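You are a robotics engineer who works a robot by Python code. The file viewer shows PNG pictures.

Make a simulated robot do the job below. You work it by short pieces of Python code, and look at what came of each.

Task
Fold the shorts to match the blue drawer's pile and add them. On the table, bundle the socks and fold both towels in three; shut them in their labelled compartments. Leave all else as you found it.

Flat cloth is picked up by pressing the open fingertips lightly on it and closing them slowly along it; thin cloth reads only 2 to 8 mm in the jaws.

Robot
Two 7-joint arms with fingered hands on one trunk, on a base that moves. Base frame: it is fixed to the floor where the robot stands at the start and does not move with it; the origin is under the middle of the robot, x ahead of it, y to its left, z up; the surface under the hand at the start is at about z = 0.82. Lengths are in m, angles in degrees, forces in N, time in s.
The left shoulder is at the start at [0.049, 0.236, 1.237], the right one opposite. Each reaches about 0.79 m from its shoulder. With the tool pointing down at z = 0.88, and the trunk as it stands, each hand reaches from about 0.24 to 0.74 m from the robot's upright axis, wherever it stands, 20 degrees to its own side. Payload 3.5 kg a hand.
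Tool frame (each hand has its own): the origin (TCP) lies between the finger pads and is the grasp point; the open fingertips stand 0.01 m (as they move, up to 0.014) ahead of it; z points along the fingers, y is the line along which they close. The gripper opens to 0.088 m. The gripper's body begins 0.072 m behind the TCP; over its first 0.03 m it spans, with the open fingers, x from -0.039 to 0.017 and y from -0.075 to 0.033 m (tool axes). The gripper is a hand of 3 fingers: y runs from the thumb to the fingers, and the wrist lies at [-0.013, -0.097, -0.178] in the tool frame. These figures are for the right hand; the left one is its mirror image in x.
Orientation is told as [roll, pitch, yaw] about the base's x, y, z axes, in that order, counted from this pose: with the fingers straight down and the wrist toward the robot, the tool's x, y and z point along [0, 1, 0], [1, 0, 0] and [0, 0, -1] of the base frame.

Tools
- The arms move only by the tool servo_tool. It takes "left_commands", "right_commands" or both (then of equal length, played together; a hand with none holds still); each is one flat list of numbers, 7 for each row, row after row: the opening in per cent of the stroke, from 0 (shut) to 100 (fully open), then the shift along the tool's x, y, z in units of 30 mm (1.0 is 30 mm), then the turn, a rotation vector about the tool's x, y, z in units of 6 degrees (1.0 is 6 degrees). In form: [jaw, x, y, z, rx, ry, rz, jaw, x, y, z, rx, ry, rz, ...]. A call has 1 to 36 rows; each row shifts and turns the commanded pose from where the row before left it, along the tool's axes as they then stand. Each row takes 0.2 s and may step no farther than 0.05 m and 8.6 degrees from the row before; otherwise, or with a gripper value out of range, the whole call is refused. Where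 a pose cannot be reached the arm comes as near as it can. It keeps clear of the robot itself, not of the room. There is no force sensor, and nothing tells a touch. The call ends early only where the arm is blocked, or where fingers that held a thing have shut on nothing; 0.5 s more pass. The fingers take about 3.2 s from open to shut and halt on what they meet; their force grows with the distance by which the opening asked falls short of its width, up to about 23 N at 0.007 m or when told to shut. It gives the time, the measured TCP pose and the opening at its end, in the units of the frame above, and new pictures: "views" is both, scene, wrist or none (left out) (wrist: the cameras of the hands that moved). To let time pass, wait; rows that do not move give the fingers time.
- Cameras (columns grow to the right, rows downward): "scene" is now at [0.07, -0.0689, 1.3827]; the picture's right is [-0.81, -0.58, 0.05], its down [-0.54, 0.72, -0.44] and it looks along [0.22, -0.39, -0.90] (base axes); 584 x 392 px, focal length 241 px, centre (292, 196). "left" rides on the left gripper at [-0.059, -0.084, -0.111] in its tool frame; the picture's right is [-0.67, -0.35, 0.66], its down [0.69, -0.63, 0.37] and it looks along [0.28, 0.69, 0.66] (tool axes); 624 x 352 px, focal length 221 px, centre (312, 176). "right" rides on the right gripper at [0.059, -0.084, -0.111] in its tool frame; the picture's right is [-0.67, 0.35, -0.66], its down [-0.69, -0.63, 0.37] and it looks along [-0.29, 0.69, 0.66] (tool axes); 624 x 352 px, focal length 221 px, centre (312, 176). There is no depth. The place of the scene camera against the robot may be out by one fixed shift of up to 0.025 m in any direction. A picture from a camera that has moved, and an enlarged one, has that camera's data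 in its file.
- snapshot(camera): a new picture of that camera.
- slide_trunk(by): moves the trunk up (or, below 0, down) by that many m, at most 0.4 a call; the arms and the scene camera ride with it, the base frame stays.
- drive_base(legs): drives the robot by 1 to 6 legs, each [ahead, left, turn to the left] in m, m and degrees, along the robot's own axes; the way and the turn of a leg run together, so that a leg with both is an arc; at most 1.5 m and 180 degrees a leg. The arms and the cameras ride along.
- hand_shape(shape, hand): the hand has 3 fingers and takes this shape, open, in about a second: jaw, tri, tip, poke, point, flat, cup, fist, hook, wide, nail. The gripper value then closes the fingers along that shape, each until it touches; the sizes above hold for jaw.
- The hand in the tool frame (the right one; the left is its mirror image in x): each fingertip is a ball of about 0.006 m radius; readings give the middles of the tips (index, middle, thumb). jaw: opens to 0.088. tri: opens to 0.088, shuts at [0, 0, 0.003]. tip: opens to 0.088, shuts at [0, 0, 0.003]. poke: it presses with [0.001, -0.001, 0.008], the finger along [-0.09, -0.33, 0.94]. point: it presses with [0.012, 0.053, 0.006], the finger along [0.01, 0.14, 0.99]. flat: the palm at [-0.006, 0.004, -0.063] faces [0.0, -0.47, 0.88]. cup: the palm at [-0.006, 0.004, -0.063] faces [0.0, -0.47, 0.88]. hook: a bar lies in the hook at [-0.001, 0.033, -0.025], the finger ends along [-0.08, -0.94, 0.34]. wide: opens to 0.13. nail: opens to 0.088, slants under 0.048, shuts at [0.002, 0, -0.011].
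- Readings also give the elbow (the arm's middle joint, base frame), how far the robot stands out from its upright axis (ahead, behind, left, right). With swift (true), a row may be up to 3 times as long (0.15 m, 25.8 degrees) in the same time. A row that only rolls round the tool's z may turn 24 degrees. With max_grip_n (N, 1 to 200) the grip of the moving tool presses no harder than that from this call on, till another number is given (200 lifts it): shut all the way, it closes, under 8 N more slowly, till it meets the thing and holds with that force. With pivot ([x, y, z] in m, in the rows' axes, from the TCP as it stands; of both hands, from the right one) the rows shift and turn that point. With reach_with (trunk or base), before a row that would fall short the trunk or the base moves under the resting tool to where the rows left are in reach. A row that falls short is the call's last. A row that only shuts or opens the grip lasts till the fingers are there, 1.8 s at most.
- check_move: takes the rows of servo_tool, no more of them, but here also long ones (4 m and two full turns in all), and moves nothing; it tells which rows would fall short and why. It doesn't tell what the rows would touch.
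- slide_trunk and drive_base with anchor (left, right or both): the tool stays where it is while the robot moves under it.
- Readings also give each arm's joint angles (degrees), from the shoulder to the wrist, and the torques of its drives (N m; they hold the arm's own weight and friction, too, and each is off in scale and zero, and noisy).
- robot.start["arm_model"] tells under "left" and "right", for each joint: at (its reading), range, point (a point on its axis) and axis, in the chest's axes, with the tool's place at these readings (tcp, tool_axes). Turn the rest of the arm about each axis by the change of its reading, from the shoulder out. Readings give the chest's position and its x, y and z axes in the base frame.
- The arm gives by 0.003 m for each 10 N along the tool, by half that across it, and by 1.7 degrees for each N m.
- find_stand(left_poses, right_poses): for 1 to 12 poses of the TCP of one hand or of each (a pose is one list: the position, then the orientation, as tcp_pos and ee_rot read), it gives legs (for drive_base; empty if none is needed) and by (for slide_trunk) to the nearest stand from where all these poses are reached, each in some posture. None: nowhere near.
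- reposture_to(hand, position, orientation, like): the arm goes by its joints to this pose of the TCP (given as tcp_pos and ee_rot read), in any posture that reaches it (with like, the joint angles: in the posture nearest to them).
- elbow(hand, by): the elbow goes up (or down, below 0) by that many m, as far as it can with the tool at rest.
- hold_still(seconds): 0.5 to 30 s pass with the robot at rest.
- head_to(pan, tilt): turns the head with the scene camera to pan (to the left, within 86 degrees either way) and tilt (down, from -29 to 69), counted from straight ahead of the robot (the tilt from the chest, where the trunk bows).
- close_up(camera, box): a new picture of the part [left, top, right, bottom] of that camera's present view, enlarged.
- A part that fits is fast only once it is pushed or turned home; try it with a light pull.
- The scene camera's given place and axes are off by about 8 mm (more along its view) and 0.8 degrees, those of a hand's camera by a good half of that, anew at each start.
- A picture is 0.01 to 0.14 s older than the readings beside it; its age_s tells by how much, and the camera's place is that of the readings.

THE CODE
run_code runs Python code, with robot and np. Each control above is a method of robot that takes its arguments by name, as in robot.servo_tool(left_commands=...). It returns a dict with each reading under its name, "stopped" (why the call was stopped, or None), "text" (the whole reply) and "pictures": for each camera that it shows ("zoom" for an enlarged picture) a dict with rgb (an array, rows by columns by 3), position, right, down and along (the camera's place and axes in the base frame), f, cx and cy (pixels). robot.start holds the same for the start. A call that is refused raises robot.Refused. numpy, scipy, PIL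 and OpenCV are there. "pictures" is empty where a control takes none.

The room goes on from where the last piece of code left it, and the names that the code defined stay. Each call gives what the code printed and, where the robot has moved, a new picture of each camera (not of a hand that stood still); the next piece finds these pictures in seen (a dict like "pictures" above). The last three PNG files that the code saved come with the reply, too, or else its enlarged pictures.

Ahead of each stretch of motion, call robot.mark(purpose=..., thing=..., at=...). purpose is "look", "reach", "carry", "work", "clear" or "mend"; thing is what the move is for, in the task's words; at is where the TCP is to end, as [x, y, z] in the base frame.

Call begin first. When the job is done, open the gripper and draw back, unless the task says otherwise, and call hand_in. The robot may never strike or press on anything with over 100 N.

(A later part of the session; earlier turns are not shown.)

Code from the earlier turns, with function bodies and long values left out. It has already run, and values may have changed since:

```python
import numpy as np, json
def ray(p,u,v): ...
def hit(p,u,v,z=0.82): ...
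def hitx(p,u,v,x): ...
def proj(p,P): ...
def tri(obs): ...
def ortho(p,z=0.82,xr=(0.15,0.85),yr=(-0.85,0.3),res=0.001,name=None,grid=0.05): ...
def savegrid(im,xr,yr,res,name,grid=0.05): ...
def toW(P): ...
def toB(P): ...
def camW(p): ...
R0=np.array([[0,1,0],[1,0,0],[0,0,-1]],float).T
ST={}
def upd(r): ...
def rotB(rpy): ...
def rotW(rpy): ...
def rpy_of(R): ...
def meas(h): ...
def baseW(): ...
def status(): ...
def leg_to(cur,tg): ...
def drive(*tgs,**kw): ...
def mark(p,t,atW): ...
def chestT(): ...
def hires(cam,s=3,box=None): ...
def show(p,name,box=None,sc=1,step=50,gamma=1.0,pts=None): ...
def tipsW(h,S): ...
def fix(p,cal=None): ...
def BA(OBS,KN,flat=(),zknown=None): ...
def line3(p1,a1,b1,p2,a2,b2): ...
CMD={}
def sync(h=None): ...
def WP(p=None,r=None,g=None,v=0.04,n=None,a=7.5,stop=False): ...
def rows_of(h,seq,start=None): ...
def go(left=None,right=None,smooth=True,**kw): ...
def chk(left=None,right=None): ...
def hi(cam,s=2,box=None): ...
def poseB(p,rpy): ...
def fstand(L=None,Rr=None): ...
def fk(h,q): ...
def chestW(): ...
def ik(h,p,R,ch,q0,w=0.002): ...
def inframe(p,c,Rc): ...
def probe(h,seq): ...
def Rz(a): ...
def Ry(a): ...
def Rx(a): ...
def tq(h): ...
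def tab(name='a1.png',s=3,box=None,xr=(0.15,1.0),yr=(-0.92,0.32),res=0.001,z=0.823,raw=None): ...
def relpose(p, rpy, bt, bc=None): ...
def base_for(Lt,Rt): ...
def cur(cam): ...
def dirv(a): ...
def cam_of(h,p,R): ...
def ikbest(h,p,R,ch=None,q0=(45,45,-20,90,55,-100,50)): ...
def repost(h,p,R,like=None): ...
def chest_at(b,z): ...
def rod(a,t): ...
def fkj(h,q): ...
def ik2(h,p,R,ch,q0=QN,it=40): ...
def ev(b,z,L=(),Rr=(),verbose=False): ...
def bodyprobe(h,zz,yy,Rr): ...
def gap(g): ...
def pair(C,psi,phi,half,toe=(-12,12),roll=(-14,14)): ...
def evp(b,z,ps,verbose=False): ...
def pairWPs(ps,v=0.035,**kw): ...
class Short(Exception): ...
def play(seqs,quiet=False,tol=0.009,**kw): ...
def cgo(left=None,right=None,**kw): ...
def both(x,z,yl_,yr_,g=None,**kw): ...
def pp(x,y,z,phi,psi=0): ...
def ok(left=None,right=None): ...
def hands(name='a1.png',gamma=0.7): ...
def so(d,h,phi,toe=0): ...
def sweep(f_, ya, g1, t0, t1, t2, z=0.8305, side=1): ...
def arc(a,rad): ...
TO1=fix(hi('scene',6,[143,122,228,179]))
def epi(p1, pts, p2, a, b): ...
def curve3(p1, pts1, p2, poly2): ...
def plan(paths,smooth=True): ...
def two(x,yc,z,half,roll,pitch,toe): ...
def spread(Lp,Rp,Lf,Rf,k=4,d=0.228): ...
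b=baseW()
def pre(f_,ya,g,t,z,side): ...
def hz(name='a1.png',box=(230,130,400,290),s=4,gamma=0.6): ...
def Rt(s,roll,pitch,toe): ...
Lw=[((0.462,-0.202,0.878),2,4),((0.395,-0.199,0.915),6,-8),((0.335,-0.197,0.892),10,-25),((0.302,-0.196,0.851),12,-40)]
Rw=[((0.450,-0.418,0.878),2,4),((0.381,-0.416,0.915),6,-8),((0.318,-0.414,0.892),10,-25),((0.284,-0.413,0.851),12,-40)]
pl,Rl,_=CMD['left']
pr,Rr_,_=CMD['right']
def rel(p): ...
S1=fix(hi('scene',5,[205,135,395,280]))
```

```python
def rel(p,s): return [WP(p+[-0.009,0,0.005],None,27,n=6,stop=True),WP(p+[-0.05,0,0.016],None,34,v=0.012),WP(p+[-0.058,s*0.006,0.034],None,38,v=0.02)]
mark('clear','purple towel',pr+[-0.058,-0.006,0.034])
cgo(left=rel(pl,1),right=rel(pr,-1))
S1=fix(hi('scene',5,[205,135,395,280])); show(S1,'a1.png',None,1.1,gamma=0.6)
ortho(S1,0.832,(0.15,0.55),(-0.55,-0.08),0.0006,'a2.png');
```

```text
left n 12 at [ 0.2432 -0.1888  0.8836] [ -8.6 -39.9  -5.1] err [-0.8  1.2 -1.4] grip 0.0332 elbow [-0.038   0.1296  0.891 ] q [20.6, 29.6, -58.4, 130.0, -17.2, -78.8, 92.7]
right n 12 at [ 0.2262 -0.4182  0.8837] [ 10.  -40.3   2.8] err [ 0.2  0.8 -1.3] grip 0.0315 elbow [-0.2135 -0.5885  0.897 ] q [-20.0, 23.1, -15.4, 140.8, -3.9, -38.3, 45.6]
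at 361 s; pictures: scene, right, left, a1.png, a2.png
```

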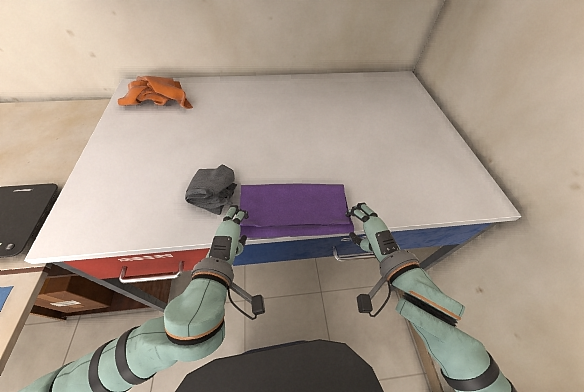

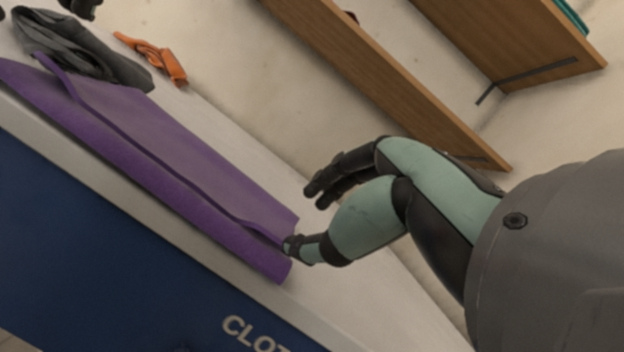

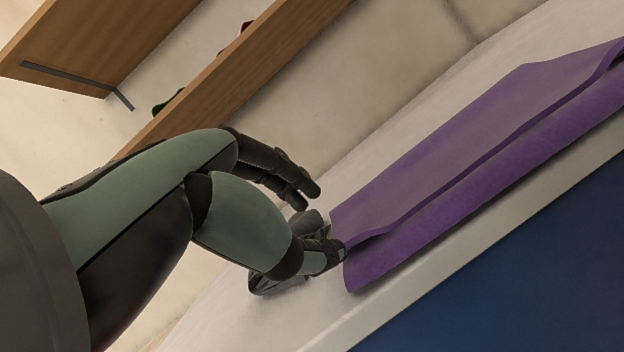

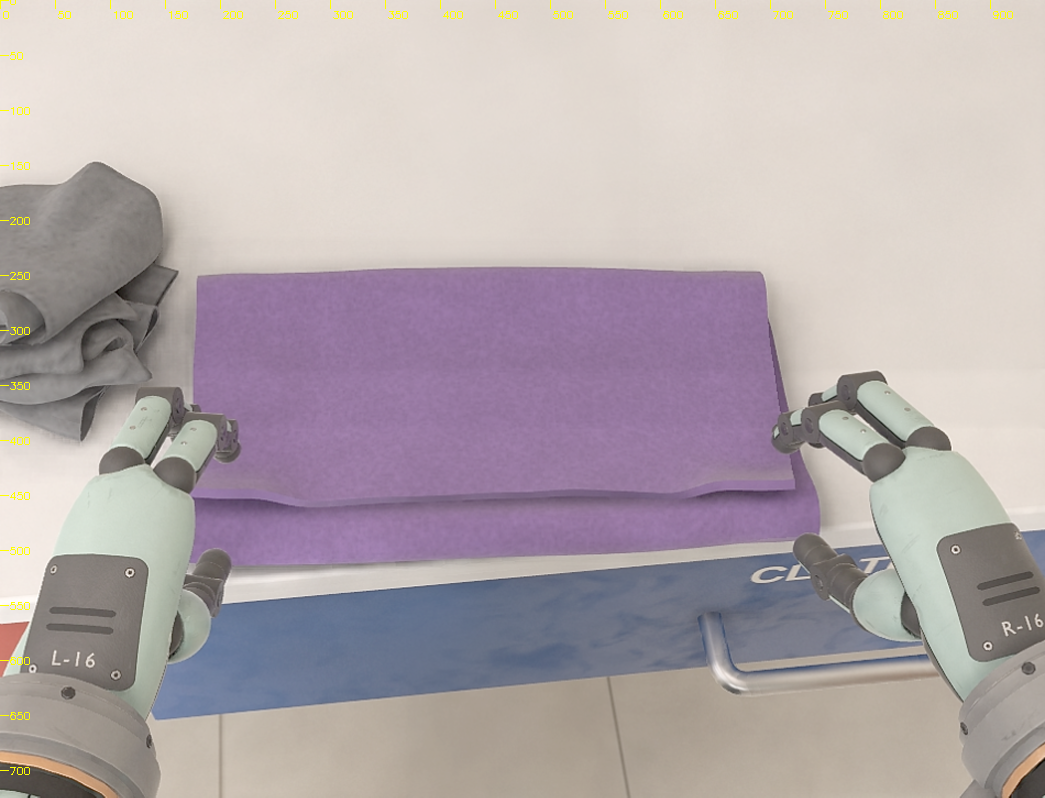

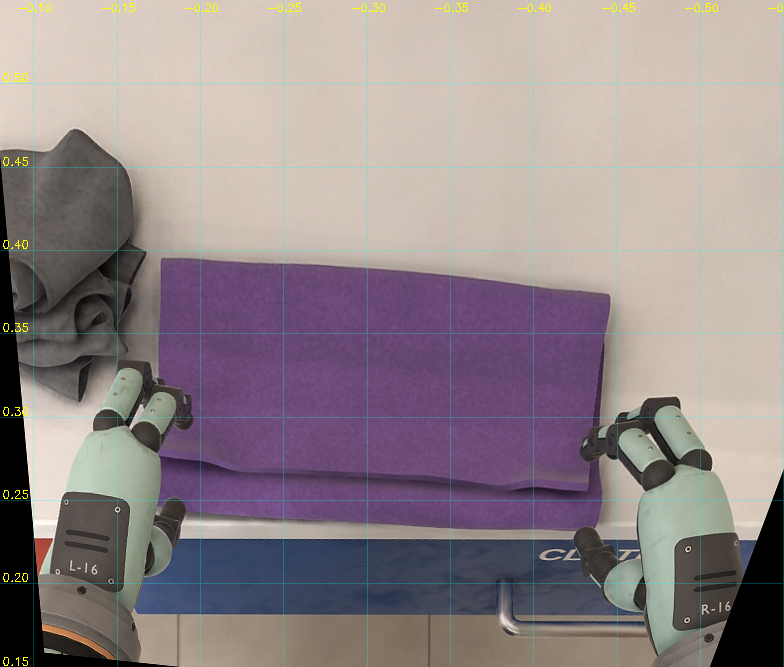

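```python
SO=fix(hi('scene',6,[108,62,204,122])); show(SO,'a1.png',None,2,gamma=0.9)
show(TO1,'a2.png',None,1000/TO1['rgb'].shape[1],gamma=0.9); print(TO1['position'],TO1['rgb'].shape,SO['position'])
RO=fix(hi('right',6,[100,20,200,95])); show(RO,'a3.png',None,2,gamma=0.8)
```

```text
[-0.0117 -0.0917  1.3948] (342, 510, 3) [-0.0002 -0.2495  1.3336]
at 361 s; pictures: a1.png, a2.png, a3.png
```

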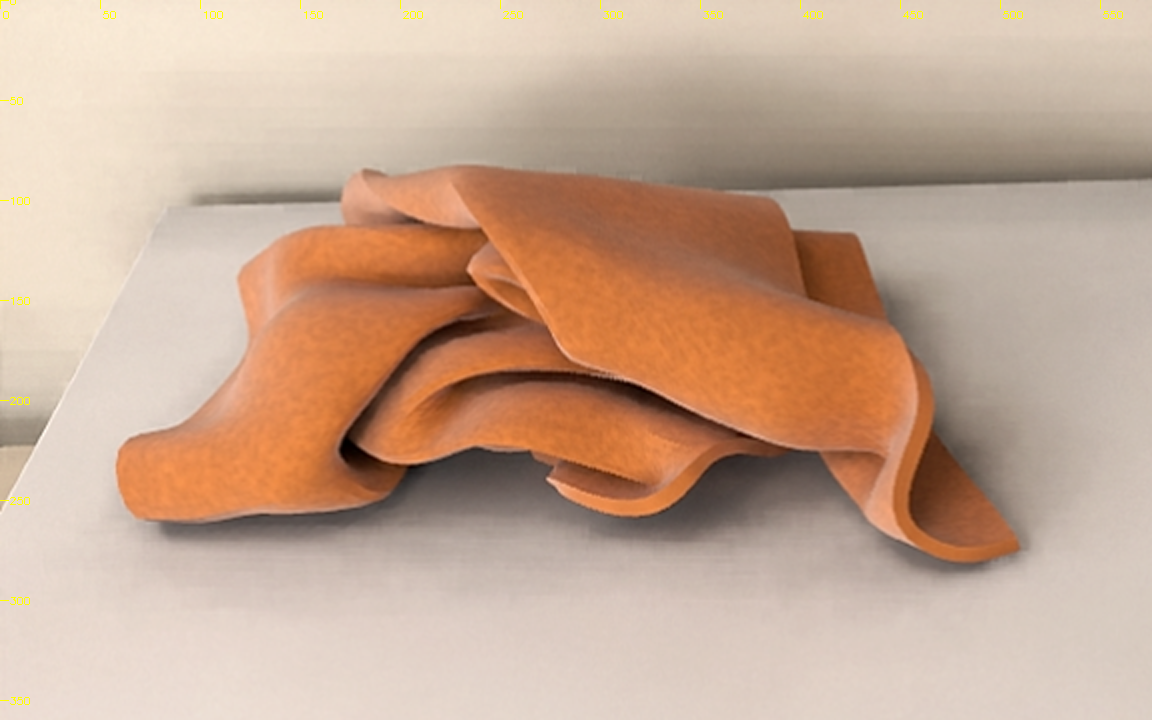

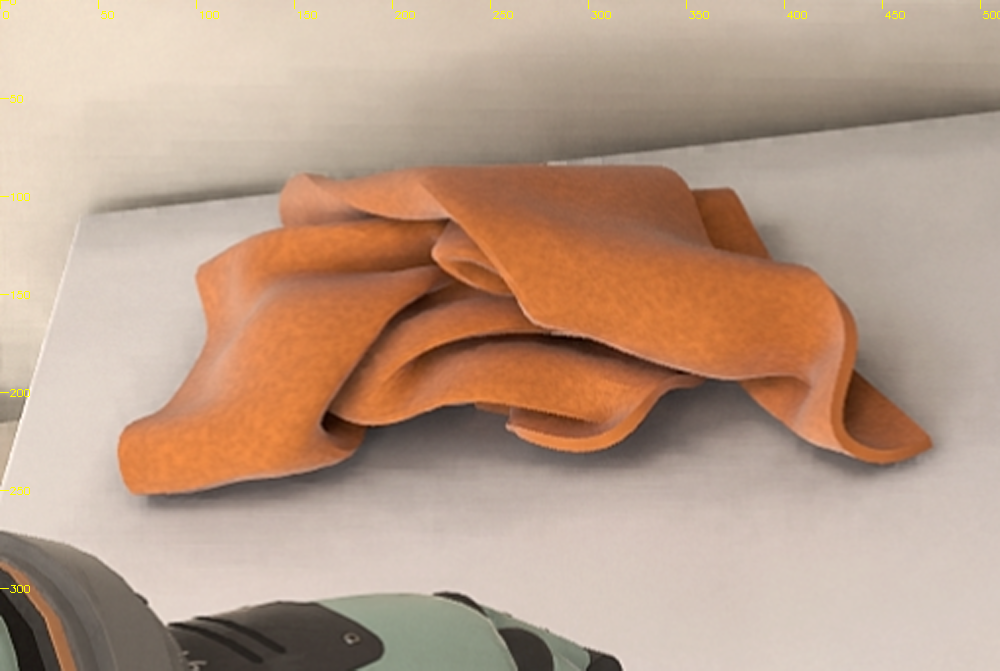

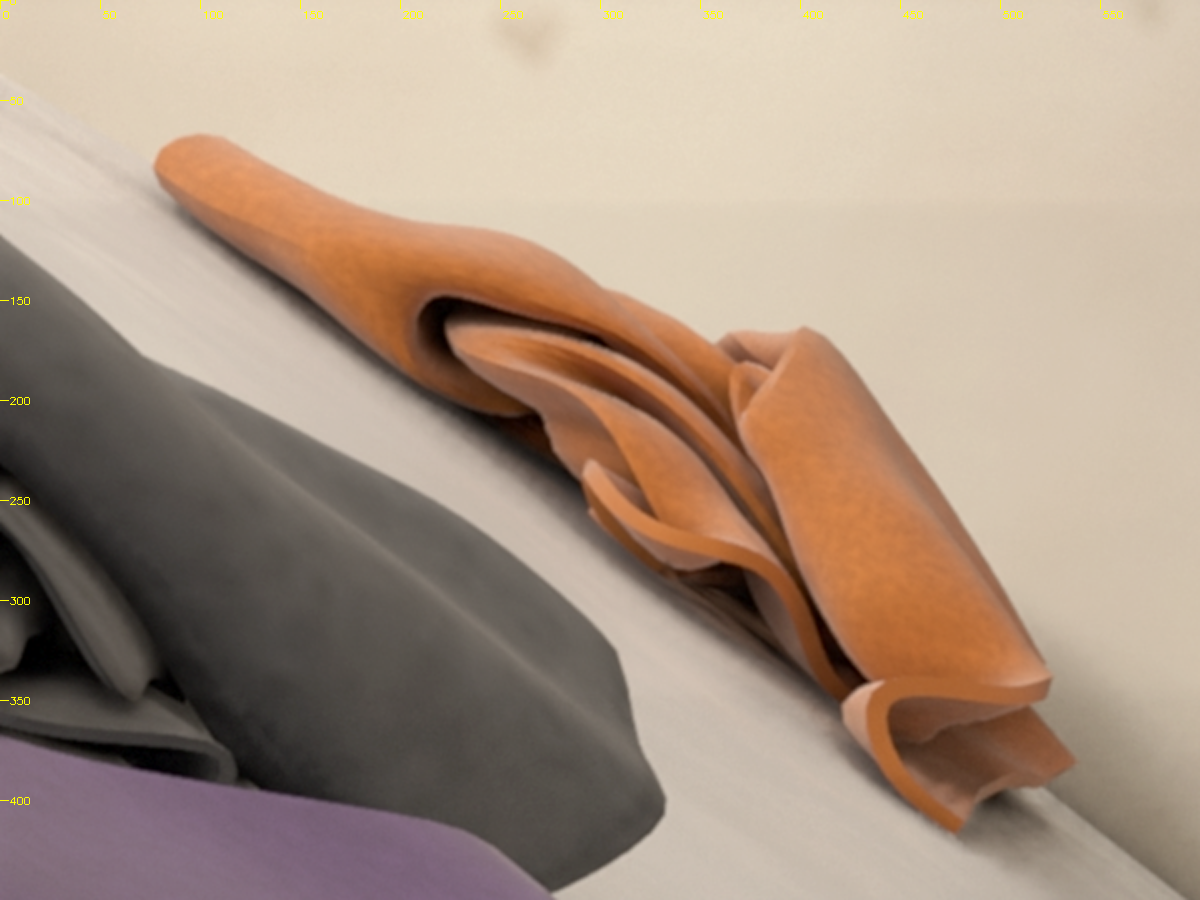

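```python
print('K1',tri([(SO,509,273),(RO,479,414),(TO1,475,226)]))
print('K2',tri([(SO,275,239),(RO,294,232),(TO1,259,216)]))
print('K3',tri([(SO,429,118),(RO,537,380),(TO1,373,97)]))
print('edge1',np.round([c for c in curve3(SO,[(490,277),(468,273),(452,258),(452,240),(461,215),(463,195),(455,173)],RO,[(479,414),(458,395),(442,375),(439,355),(448,344),(490,346),(522,342)]) if c is not None],3))
print('edge1b',[np.round(hit(SO,*q,0.823),3) for q in [(500,258),(480,235),(467,219)]],[np.round(hit(RO,*q,0.823),3) for q in [(490,400),(505,393),(520,392)]])
print('edge2',np.round([c for c in curve3(SO,[(290,249),(315,255),(335,247),(355,228),(385,225)],RO,[(294,232),(305,250),(330,266),(365,275),(390,293),(405,325),(422,345)]) if c is not None],3))
ortho(SO,0.83,(0.68,0.98),(-0.08,0.3),0.0004,'a1.png');
```

```text
K1 (array([ 0.7555, -0.0096,  0.8221]), [array([-0.6, -0. ]), array([3.9, 0.8]), array([-1.1,  1.9])])
K2 (array([0.7797, 0.1189, 0.8332]), [array([-1.3,  0.4]), array([5.8, 1.5]), array([-1.2,  2.3])])
K3 (array([0.8906, 0.0496, 0.8389]), [array([-2.1,  1. ]), array([5.6, 1.4]), array([-1.1,  1.9])])
edge1 [[0.752 0.    0.823]
 [0.753 0.012 0.825]
 [0.772 0.024 0.822]
 [0.799 0.03  0.816]
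 [0.766 0.008 0.853]
 [0.775 0.006 0.859]]
edge1b [array([ 0.769, -0.004,  0.823]), array([0.792, 0.011, 0.823]), array([0.809, 0.02 , 0.823])] [array([0.806, 0.02 , 0.823]), array([0.868, 0.05 , 0.823]), array([0.916, 0.07 , 0.823])]
edge2 [[0.776 0.111 0.829]
 [0.766 0.095 0.831]
 [0.767 0.082 0.835]
 [0.781 0.073 0.837]
 [0.802 0.065 0.826]]
at 361 s; pictures: a1.png
```

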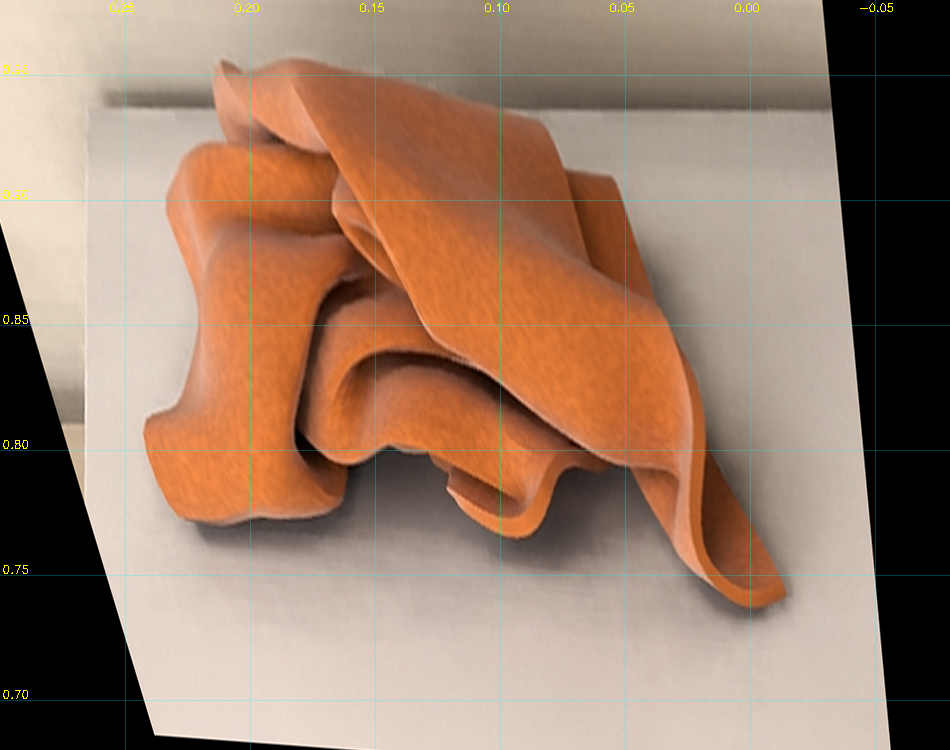

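```python
G=np.array([0.765,0.017,0.839])
res=[]
for bx in (-0.08,-0.05,-0.02):
  for by in (-0.08,-0.03,0.02):
    for hd in (5,15,25):
      for cz in (1.158,1.10):
        m=ev(np.array([bx,by,hd]),cz,(),[(G,(45,0,-50))]); res.append((round(m,1),bx,by,hd,cz))
for r in sorted(res,reverse=True)[:25]: print(r)
```

```text
(np.float64(46.0), -0.05, 0.02, 25, 1.1)
(np.float64(44.5), -0.02, 0.02, 25, 1.1)
(np.float64(41.6), -0.02, -0.03, 25, 1.1)
(np.float64(40.2), -0.02, 0.02, 25, 1.158)
(np.float64(38.8), -0.05, -0.03, 25, 1.1)
(np.float64(38.7), -0.02, 0.02, 15, 1.1)
(np.float64(35.2), -0.02, -0.08, 25, 1.1)
(np.float64(34.1), -0.08, 0.02, 25, 1.1)
(np.float64(32.1), -0.02, -0.03, 15, 1.1)
(np.float64(31.8), -0.02, -0.03, 25, 1.158)
(np.float64(28.2), -0.05, -0.08, 25, 1.1)
(np.float64(28.1), -0.05, 0.02, 15, 1.1)
(np.float64(27.3), -0.05, 0.02, 25, 1.158)
(np.float64(25.1), -0.08, -0.03, 25, 1.1)
(np.float64(19.9), -0.02, 0.02, 15, 1.158)
(np.float64(19.0), -0.02, 0.02, 5, 1.1)
(np.float64(18.7), -0.02, -0.08, 25, 1.158)
(np.float64(17.9), -0.02, -0.08, 15, 1.1)
(np.float64(15.9), -0.05, -0.03, 25, 1.158)
(np.float64(15.7), -0.05, -0.03, 15, 1.1)
(np.float64(9.5), -0.08, -0.08, 25, 1.1)
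(np.float64(7.5), -0.08, 0.02, 15, 1.1)
(np.float64(6.7), -0.08, 0.02, 25, 1.158)
(np.float64(0.8), -0.02, -0.03, 15, 1.158)
(np.float64(-5.0), -0.05, -0.08, 25, 1.158)
at 361 s; pictures: none, as the robot has not moved
```

```python
bt=np.array([-0.045,0.0,25.0]); rg=(45,0,-50); Rg=rotW(rg)
Pp=G-0.125*Rg[:,2]
print(ev(bt,1.158,[(np.array([0.33,0.28,1.05]),(-30,-20,10))],[(Pp,rg),(G,rg)],True))
pr_,Rr2=relpose(Pp,rg,bt); pl_,Rl2=relpose((0.33,0.28,1.05),(-30,-20,10),bt); print(pr_,rpy_of(Rr2),pl_)
mark('reach','orange towel',G)
cgo(left=[WP((0.26,-0.17,0.95),(-12,-32,-8),45),WP(pl_,Rl2,50)],right=[WP((0.29,-0.43,0.95),(18,-30,-10),36,v=0.035),WP(pr_,Rr2,32,v=0.04)])
r=drive(bt); sync(); status()
RO2=fix(hi('right',2)); show(RO2,'a1.png',None,1,gamma=0.8)
```

```text
left [ 37.  40. -12. 133.  74. -86.  74.] 20.7 elbow [-0.0114  0.4673  0.967 ]
right [ 38.  20.   4.  90.  13. -88. 120.] 42.7 elbow [ 0.3066 -0.1855  0.9257]
right [ 53.  22. -14.  48.   2. -60. 133.] 26.1 elbow [ 0.356  -0.1454  0.982 ]
20.71913482447752
[ 0.5117 -0.5479  0.9274] [ 45.    0.  -71.9] [ 0.2902 -0.1141  1.05  ]
left n 12 at [ 0.2902 -0.114   1.0483] [-30.2 -20.1 -11.7] err [-0.   0.1 -1.7] grip 0.0433 elbow [0.0368 0.2302 1.023 ] q [39.0, 54.6, -20.1, 134.5, 70.0, -71.5, 78.4]
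right n 12 at [ 0.5115 -0.5473  0.9265] [ 45.2  -0.1 -71.8] err [-0.3  0.5 -0.9] grip 0.0286 elbow [ 0.0924 -0.513   0.919 ] q [38.1, 12.9, 9.4, 90.8, 7.2, -86.5, 113.2]
t 367.1 stopped None baseW [-0.0484 -0.0101 24.6   ] chestW [-0.035  -0.0014  1.159 ] trunk [-0.236, 0.219] out [0.68, 0.26, 0.53, 0.4]
left [0.3264 0.2779 1.0478] [-30.2 -20.1  10.3] grip 0.0433 elbow [-0.0383  0.501   1.022 ] q [38.9, 54.6, -20.0, 134.4, 69.9, -71.4, 78.2]
right [ 0.6943 -0.0407  0.9271] [ 45.2  -0.1 -49.7] grip 0.0286 elbow [ 0.2929 -0.1657  0.919 ] q [38.2, 12.9, 9.4, 90.8, 7.2, -86.6, 113.2]
at 367 s; pictures: scene, right, left, a1.png
```

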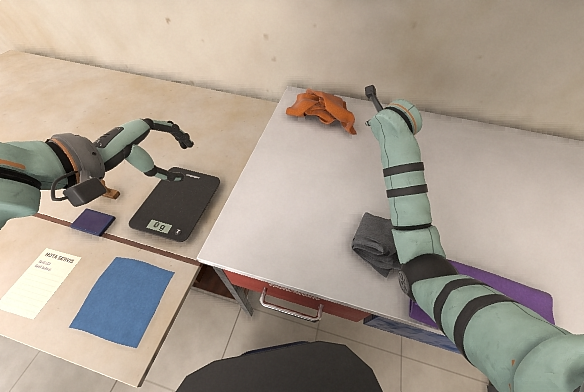

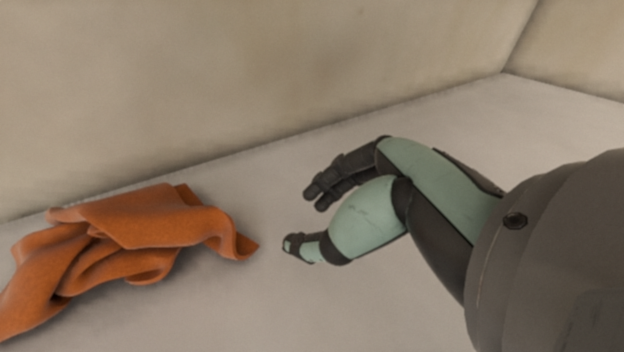

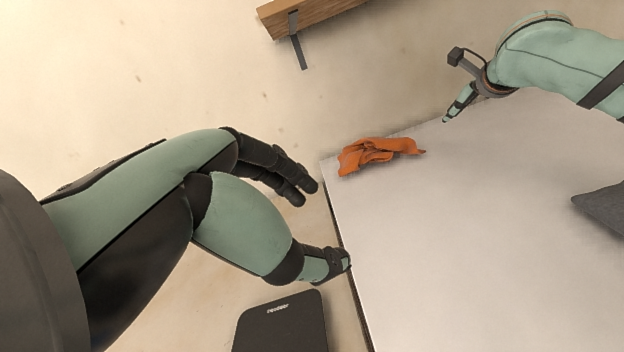

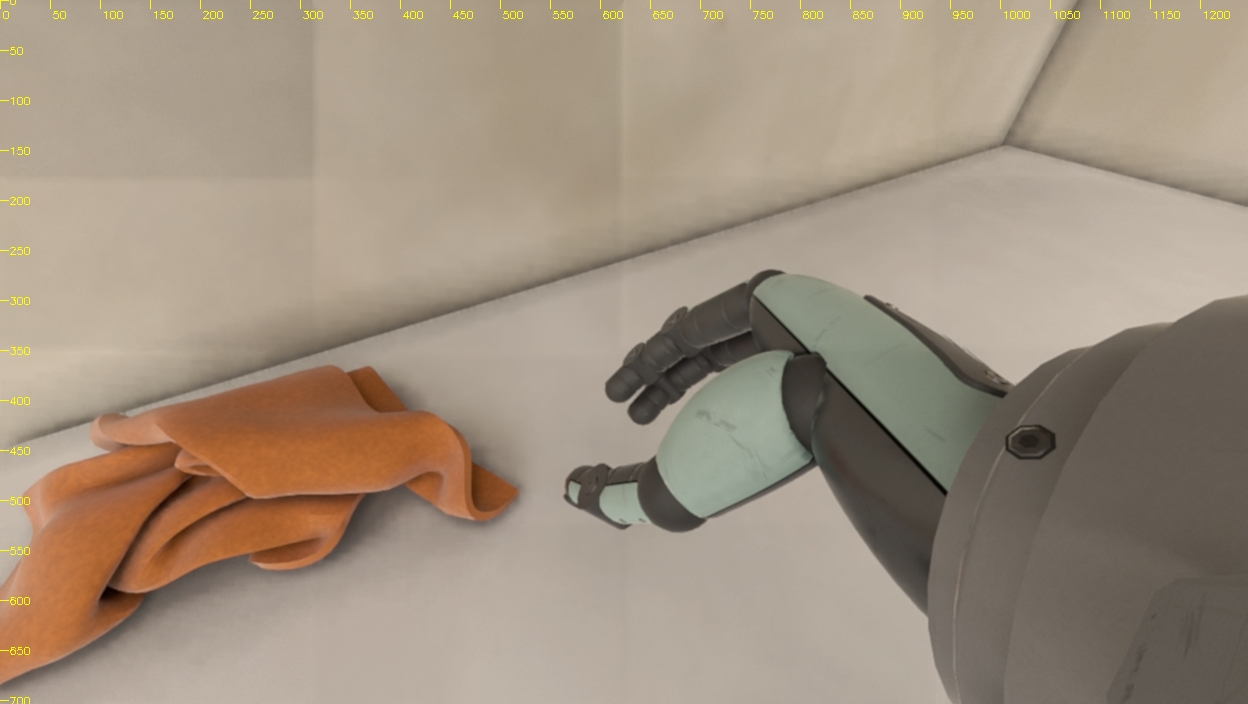

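```python
RO2=fix(hi('right',6,[175,190,275,275])); show(RO2,'a1.png',None,1.7,gamma=0.8)
SO2=fix(hi('scene',6,[275,80,372,145])); show(SO2,'a2.png',None,1.8,gamma=0.9)
LO2=fix(hi('left',6,[332,125,436,183])); show(LO2,'a3.png',None,1.8,gamma=0.8)
print(proj(RO2,[0.7555,-0.0096,0.8221]),proj(SO2,[0.7555,-0.0096,0.8221]),proj(LO2,[0.7555,-0.0096,0.8221]))
```

```text
[514.9133 342.4648] [491.9432 322.7721] [567.4839 155.6611]
at 367 s; pictures: a1.png, a2.png, a3.png
```

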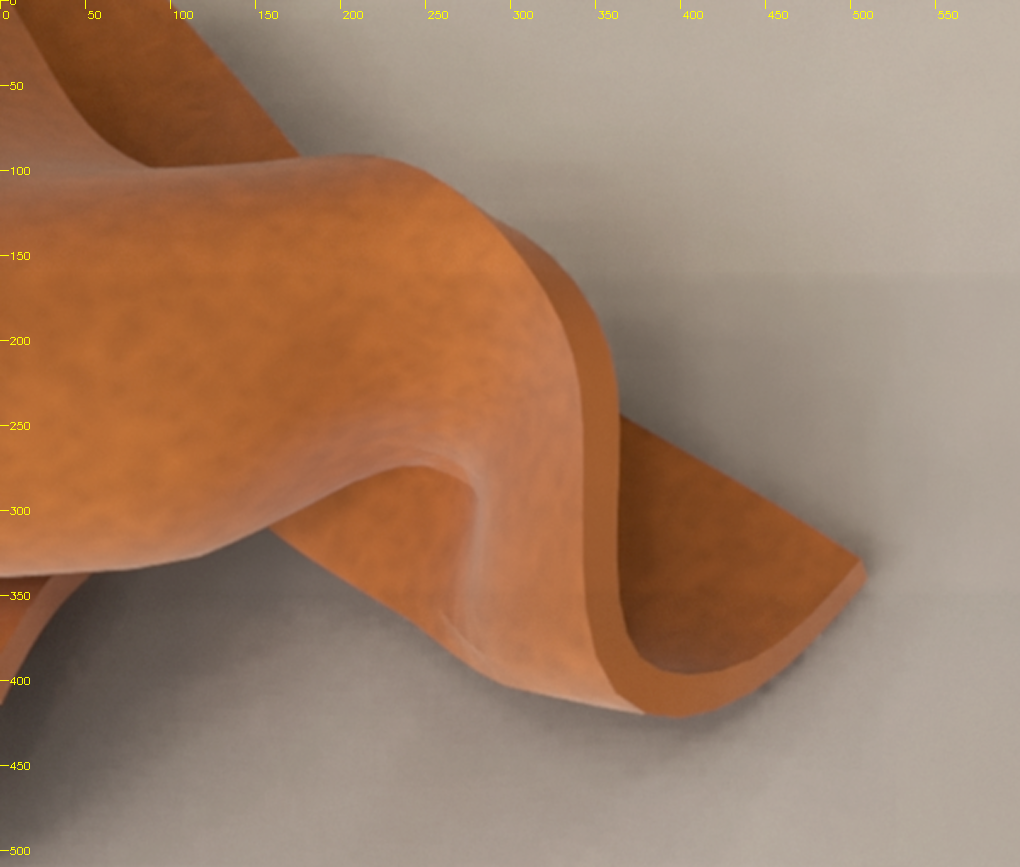

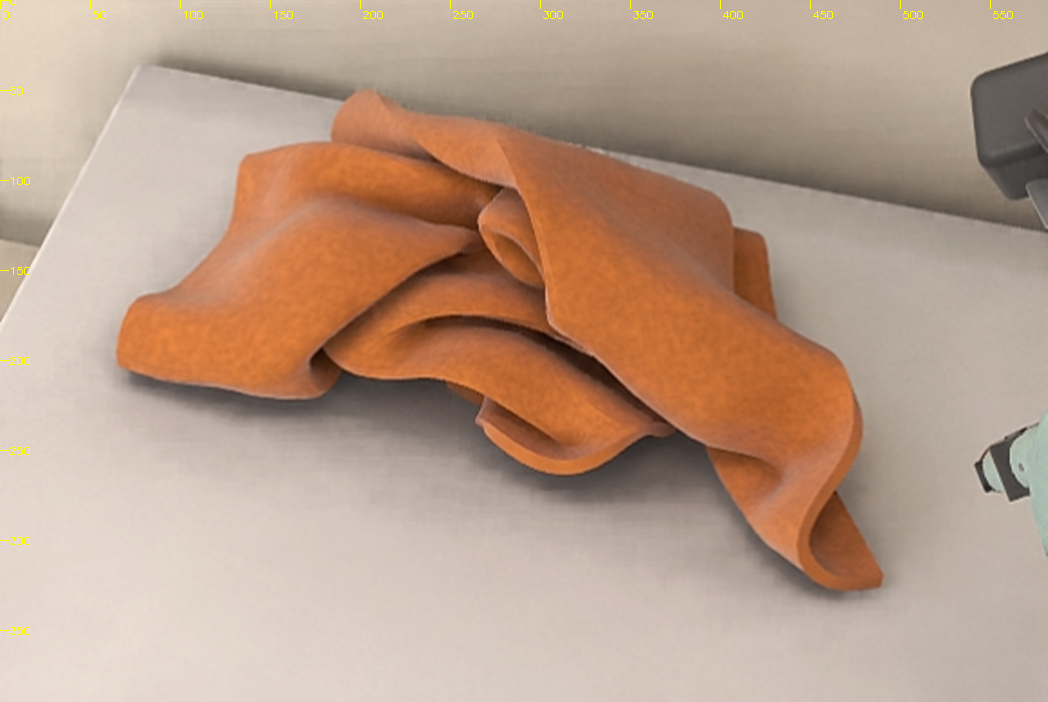

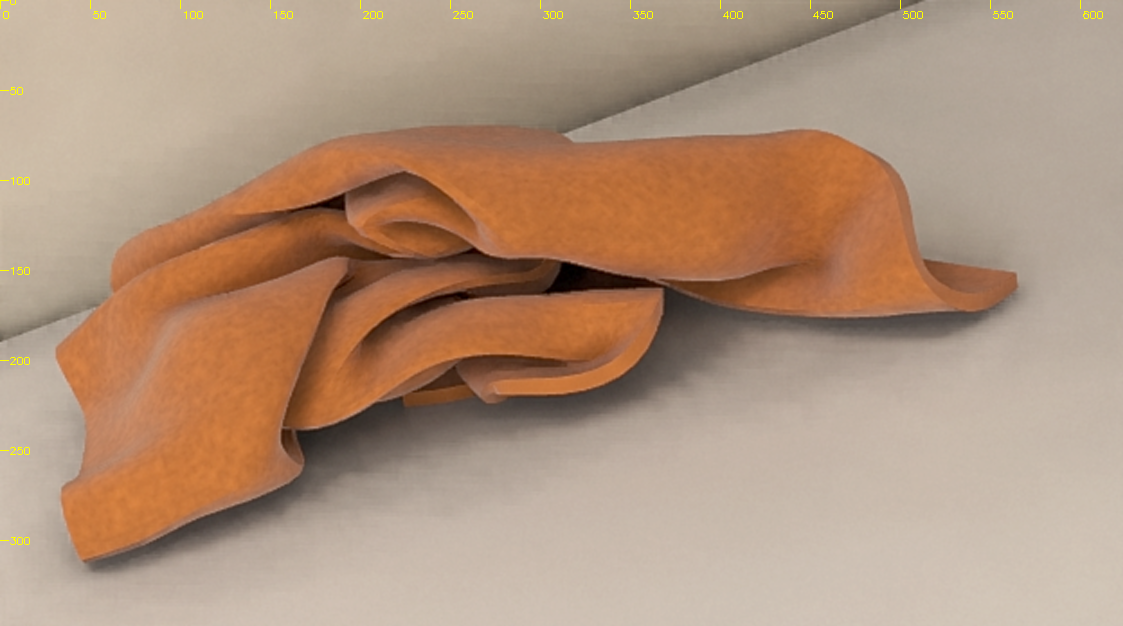

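```python
K1,_=tri([(RO2,506,334),(SO2,489,322),(LO2,564,156)]); print(K1,_)
ea=[(506,334),(480,365),(445,393),(400,408),(368,398),(354,360),(353,300),(352,240),(340,185),(315,145)]
la=[(564,156),(552,163),(540,167),(525,163),(513,153),(507,135),(502,110),(490,92),(460,74)]
sa=[(489,322),(475,323),(460,320),(449,308),(449,293),(457,275),(470,255),(476,235),(473,215)]
def closest(p1,q,p2,poly):
    best=None; P=np.array(poly,float); t=np.linspace(0,len(P)-1,200); Q=np.c_[np.interp(t,range(len(P)),P[:,0]),np.interp(t,range(len(P)),P[:,1])]
    for uv in Q:
        X,e=tri([(p1,*q),(p2,*uv)]); ee=np.linalg.norm(e[1])
        if best is None or ee<best[1]: best=(X,ee)
    return best
for q in ea: print(q,closest(RO2,q,LO2,la),closest(RO2,q,SO2,sa))
print('wall foot',[np.round(hit(RO2,*q,0.828),3) for q in [(290,400),(160,312)]],[np.round(hit(LO2,*q,0.828),3) for q in [(470,175),(400,168)]])
print('edge b',[np.round(hit(RO2,*q,0.824),3) for q in [(430,280),(365,243)]])
```

```text
[ 0.7581 -0.0087  0.821 ] [array([1., 3.]), array([ 1.3, -1. ]), array([-1.2,  0.6])]
(506, 334) (array([ 0.7595, -0.0088,  0.82  ]), np.float64(0.1)) (array([ 0.7608, -0.0087,  0.818 ]), np.float64(0.5099019513592785))
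(480, 365) (array([ 0.7545, -0.0022,  0.8219]), np.float64(0.0)) (array([ 0.7556, -0.0022,  0.82  ]), np.float64(0.1))
(445, 393) (array([0.7508, 0.0052, 0.8242]), np.float64(0.1)) (array([0.7515, 0.0051, 0.8229]), np.float64(0.14142135623730953))
(400, 408) (array([0.7482, 0.013 , 0.8301]), np.float64(0.1)) (array([0.748 , 0.013 , 0.8304]), np.float64(0.1))
(368, 398) (array([0.7489, 0.017 , 0.8363]), np.float64(0.0)) (array([0.7455, 0.0166, 0.8415]), np.float64(0.0))
(354, 360) (array([0.7527, 0.0168, 0.843 ]), np.float64(0.0)) (array([0.7196, 0.0134, 0.8905]), np.float64(0.0))
(353, 300) (array([0.7608, 0.0136, 0.8481]), np.float64(0.1)) (array([0.7749, 0.0147, 0.8292]), np.float64(0.0))
(352, 240) (array([0.7709, 0.0105, 0.851 ]), np.float64(0.14142135623730953)) (array([0.8245, 0.0132, 0.7852]), np.float64(0.0))
(340, 185) (array([0.7816, 0.0091, 0.8538]), np.float64(0.2)) (array([0.793 , 0.0096, 0.8409]), np.float64(0.0))
(315, 145) (array([0.7913, 0.0108, 0.8559]), np.float64(0.2)) (array([0.7994, 0.0112, 0.8473]), np.float64(0.0))
wall foot [array([0.761, 0.03 , 0.828]), array([0.792, 0.048, 0.828])] [array([0.759, 0.033, 0.828]), array([0.789, 0.053, 0.828])]
edge b [array([0.776, 0.001, 0.824]), array([0.791, 0.009, 0.824])]
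at 367 s; pictures: none, as the robot has not moved
```

```python
b=baseW(); G=np.array([0.759,0.019,0.834])
for r_ in [(45,0,-50),(35,-25,-60),(35,-20,-50),(40,-15,-50),(35,-20,-40),(40,-20,-45)]:
    Rg=rotW(r_); print(r_,np.round(Rg[:,2],2),np.round(Rg[:,1],2),[round(ev(b,cz,(),[(G,r_)]),1) for cz in (1.158,1.11)])
```

```text
(45, 0, -50) [ 0.54  0.45 -0.71] [ 0.64 -0.77 -0.  ] [np.float64(22.9), np.float64(40.4)]
(35, -25, -60) [ 0.67 -0.01 -0.74] [ 0.45 -0.78  0.42] [np.float64(-21.2), np.float64(17.6)]
(35, -20, -50) [ 0.62  0.15 -0.77] [ 0.6  -0.72  0.34] [np.float64(8.4), np.float64(32.7)]
(40, -15, -50) [ 0.62  0.26 -0.74] [ 0.62 -0.74  0.26] [np.float64(16.4), np.float64(36.9)]
(35, -20, -40) [ 0.58  0.26 -0.77] [ 0.72 -0.6   0.34] [np.float64(21.2), np.float64(40.0)]
(40, -20, -45) [ 0.64  0.27 -0.72] [ 0.66 -0.66  0.34] [np.float64(19.8), np.float64(39.4)]
at 367 s; pictures: none, as the robot has not moved
```

```python
rg=(40,-15,-45); Rg=rotW(rg); G=np.array([0.760,0.0185,0.8335])
mark('reach','orange towel',G)
cgo(right=[WP(G+[-0.035,-0.022,0.037],rg,32,v=0.025),WP(G+[-0.012,-0.005,0.008],rg,31,v=0.015),WP(G+[0,0,0.002],rg,30,v=0.008,stop=True)])
RO3=fix(hi('right',5,[240,150,370,280])); show(RO3,'a1.png',None,1.4,gamma=0.7)
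LO3=fix(hi('left',6,[370,115,474,175])); show(LO3,'a3.png',None,1.8,gamma=0.8)
print(np.round(tipsW('right',ST),4))
```

```text
right n 8 at [0.7599 0.0188 0.8359] [ 39.9 -15.1 -45. ] err [-0.1  0.3  0.4] grip 0.0269 elbow [ 0.3372 -0.1306  0.967 ] q [51.4, 15.1, -6.8, 47.6, -20.3, -57.4, 125.4]
[[0.7775 0.0102 0.8426]
 [0.7715 0.0002 0.8334]
 [0.7479 0.0336 0.8288]]
at 370 s; pictures: scene, right, a1.png, a3.png
```

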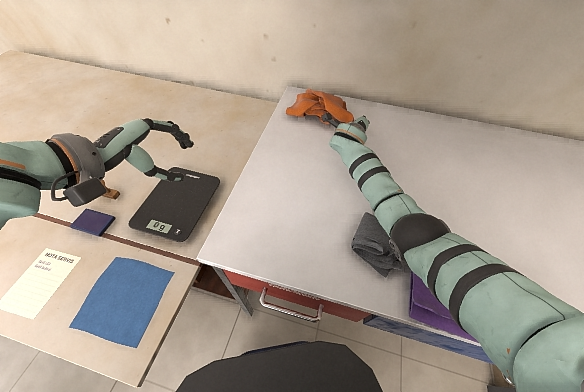

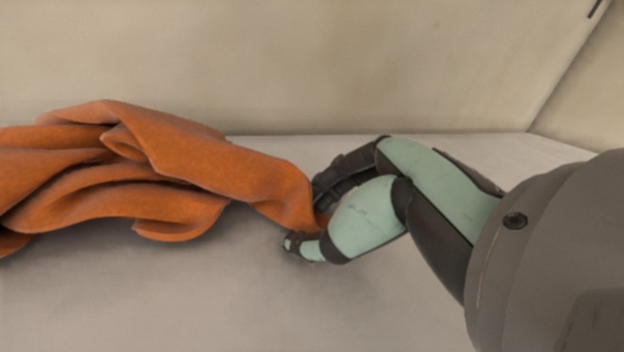

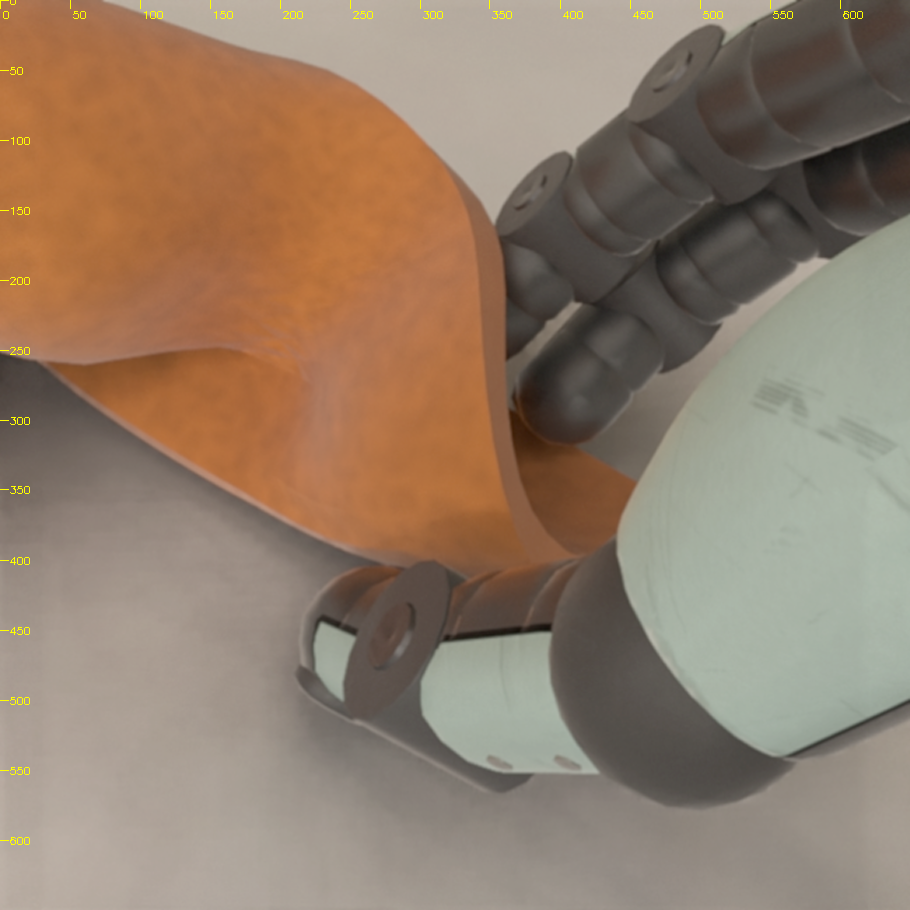

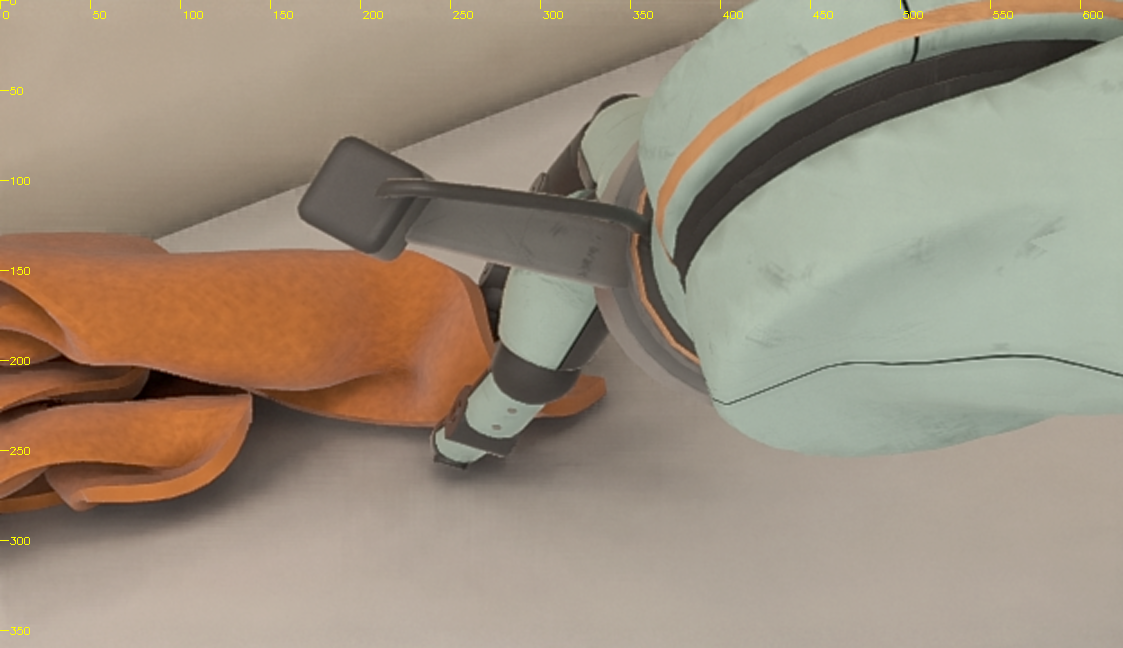

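```python
go(right=[WP((0.7615,0.016,0.8338),rg,0,n=7,stop=True),WP(n=2,stop=True)])
mark('carry','orange towel',(0.62,0.07,1.04))
cgo(right=[WP((0.735,0.02,0.895),(38,-17,-42),v=0.02),WP((0.62,0.07,1.04),(30,-28,-15),v=0.03)])
RO3=fix(hi('right',3,[120,130,400,352])); show(RO3,'a1.png',None,1.2,gamma=0.7)
```

```text
right n 9 at [0.7618 0.0167 0.8349] [ 40.  -15.2 -45. ] err [0.3 0.7 1.1] grip 0.0059 elbow [ 0.3384 -0.1313  0.969 ] q [51.8, 15.4, -6.9, 46.6, -20.6, -56.6, 125.6]
right n 11 at [0.6198 0.0709 1.0407] [ 30.  -28.1 -14.8] err [-0.2  0.9  0.7] grip 0.0013 elbow [ 0.3141 -0.1599  0.937 ] q [43.0, 16.3, -7.3, 108.0, 13.6, -93.6, 86.8]
at 376 s; pictures: scene, right, a1.png
```

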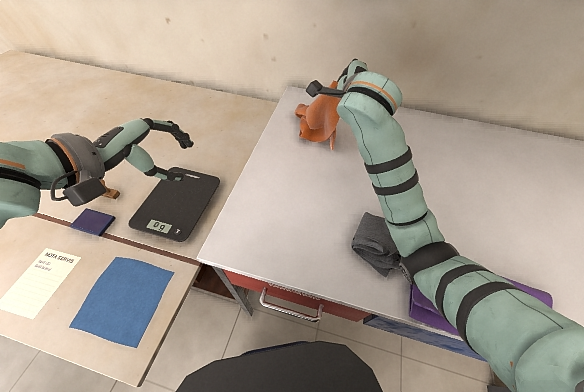

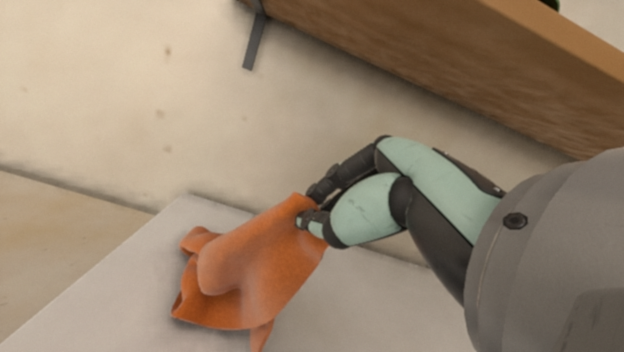

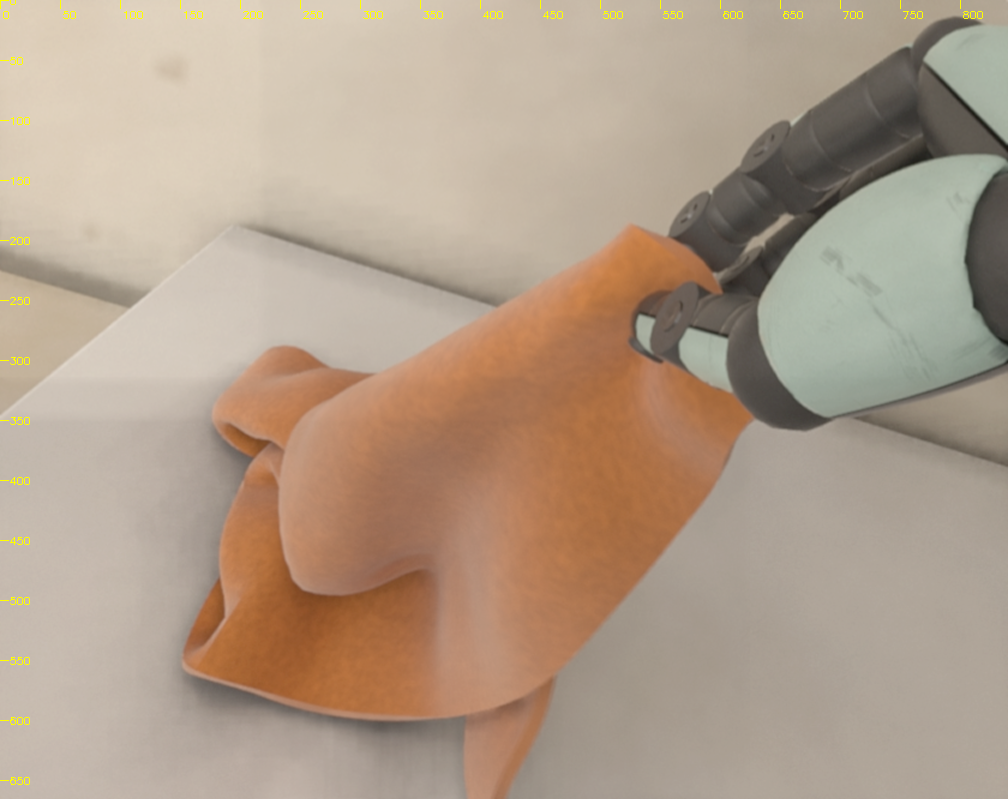

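```python
b=baseW()
print(ev(b,1.158,[(np.array([0.36,0.34,1.12]),(-50,-25,0))],[(np.array([0.54,0.09,1.2]),(27,-33,10)),(np.array([0.47,0.09,1.335]),(25,-35,45))],True))
mark('work','orange towel',(0.47,0.09,1.335))
cgo(right=[WP((0.54,0.09,1.19),(27,-33,10),v=0.035),WP((0.47,0.09,1.335),(25,-35,45),v=0.03)],left=[WP((0.345,0.31,1.08),(-40,-22,5)),WP((0.36,0.34,1.12),(-50,-25,0))])
upd(robot.head_to(pan=-12,tilt=24))
upd(robot.hold_still(seconds=1.5))
S1=fix(hi('scene',3,[200,70,400,330])); show(S1,'a1.png',None,1.3,gamma=0.8)
L1=fix(hi('left',2)); show(L1,'a2.png',None,1,gamma=0.8)
```

```text
left [ 43.  36.   5. 104. 113. -83.  40.] 49.5 elbow [0.0205 0.452  0.9778]
right [  61.   33.   -7.  119.   56. -110.   88.] 34.9 elbow [ 0.3865 -0.1888  1.0366]
right [ 78.  52.  -6. 107.  99. -92.  67.] 47.3 elbow [ 0.4117 -0.2406  1.162 ]
34.90131189854664
left n 11 at [0.3598 0.3403 1.12  ] [-50.3 -25.1   0.1] err [-0.2  0.3  0. ] grip 0.0433 elbow [-0.023   0.5021  1.03  ] q [42.5, 53.1, -8.9, 106.0, 119.1, -61.0, 31.6]
right n 11 at [0.4695 0.09   1.3347] [ 25.1 -35.2  45. ] err [-0.5 -0.  -0.3] grip 0.0004 elbow [ 0.4056 -0.1158  1.122 ] q [80.3, 24.9, 15.6, 108.5, 98.6, -130.3, 74.1]
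at 384 s; pictures: scene, right, left, a1.png, a2.png
```

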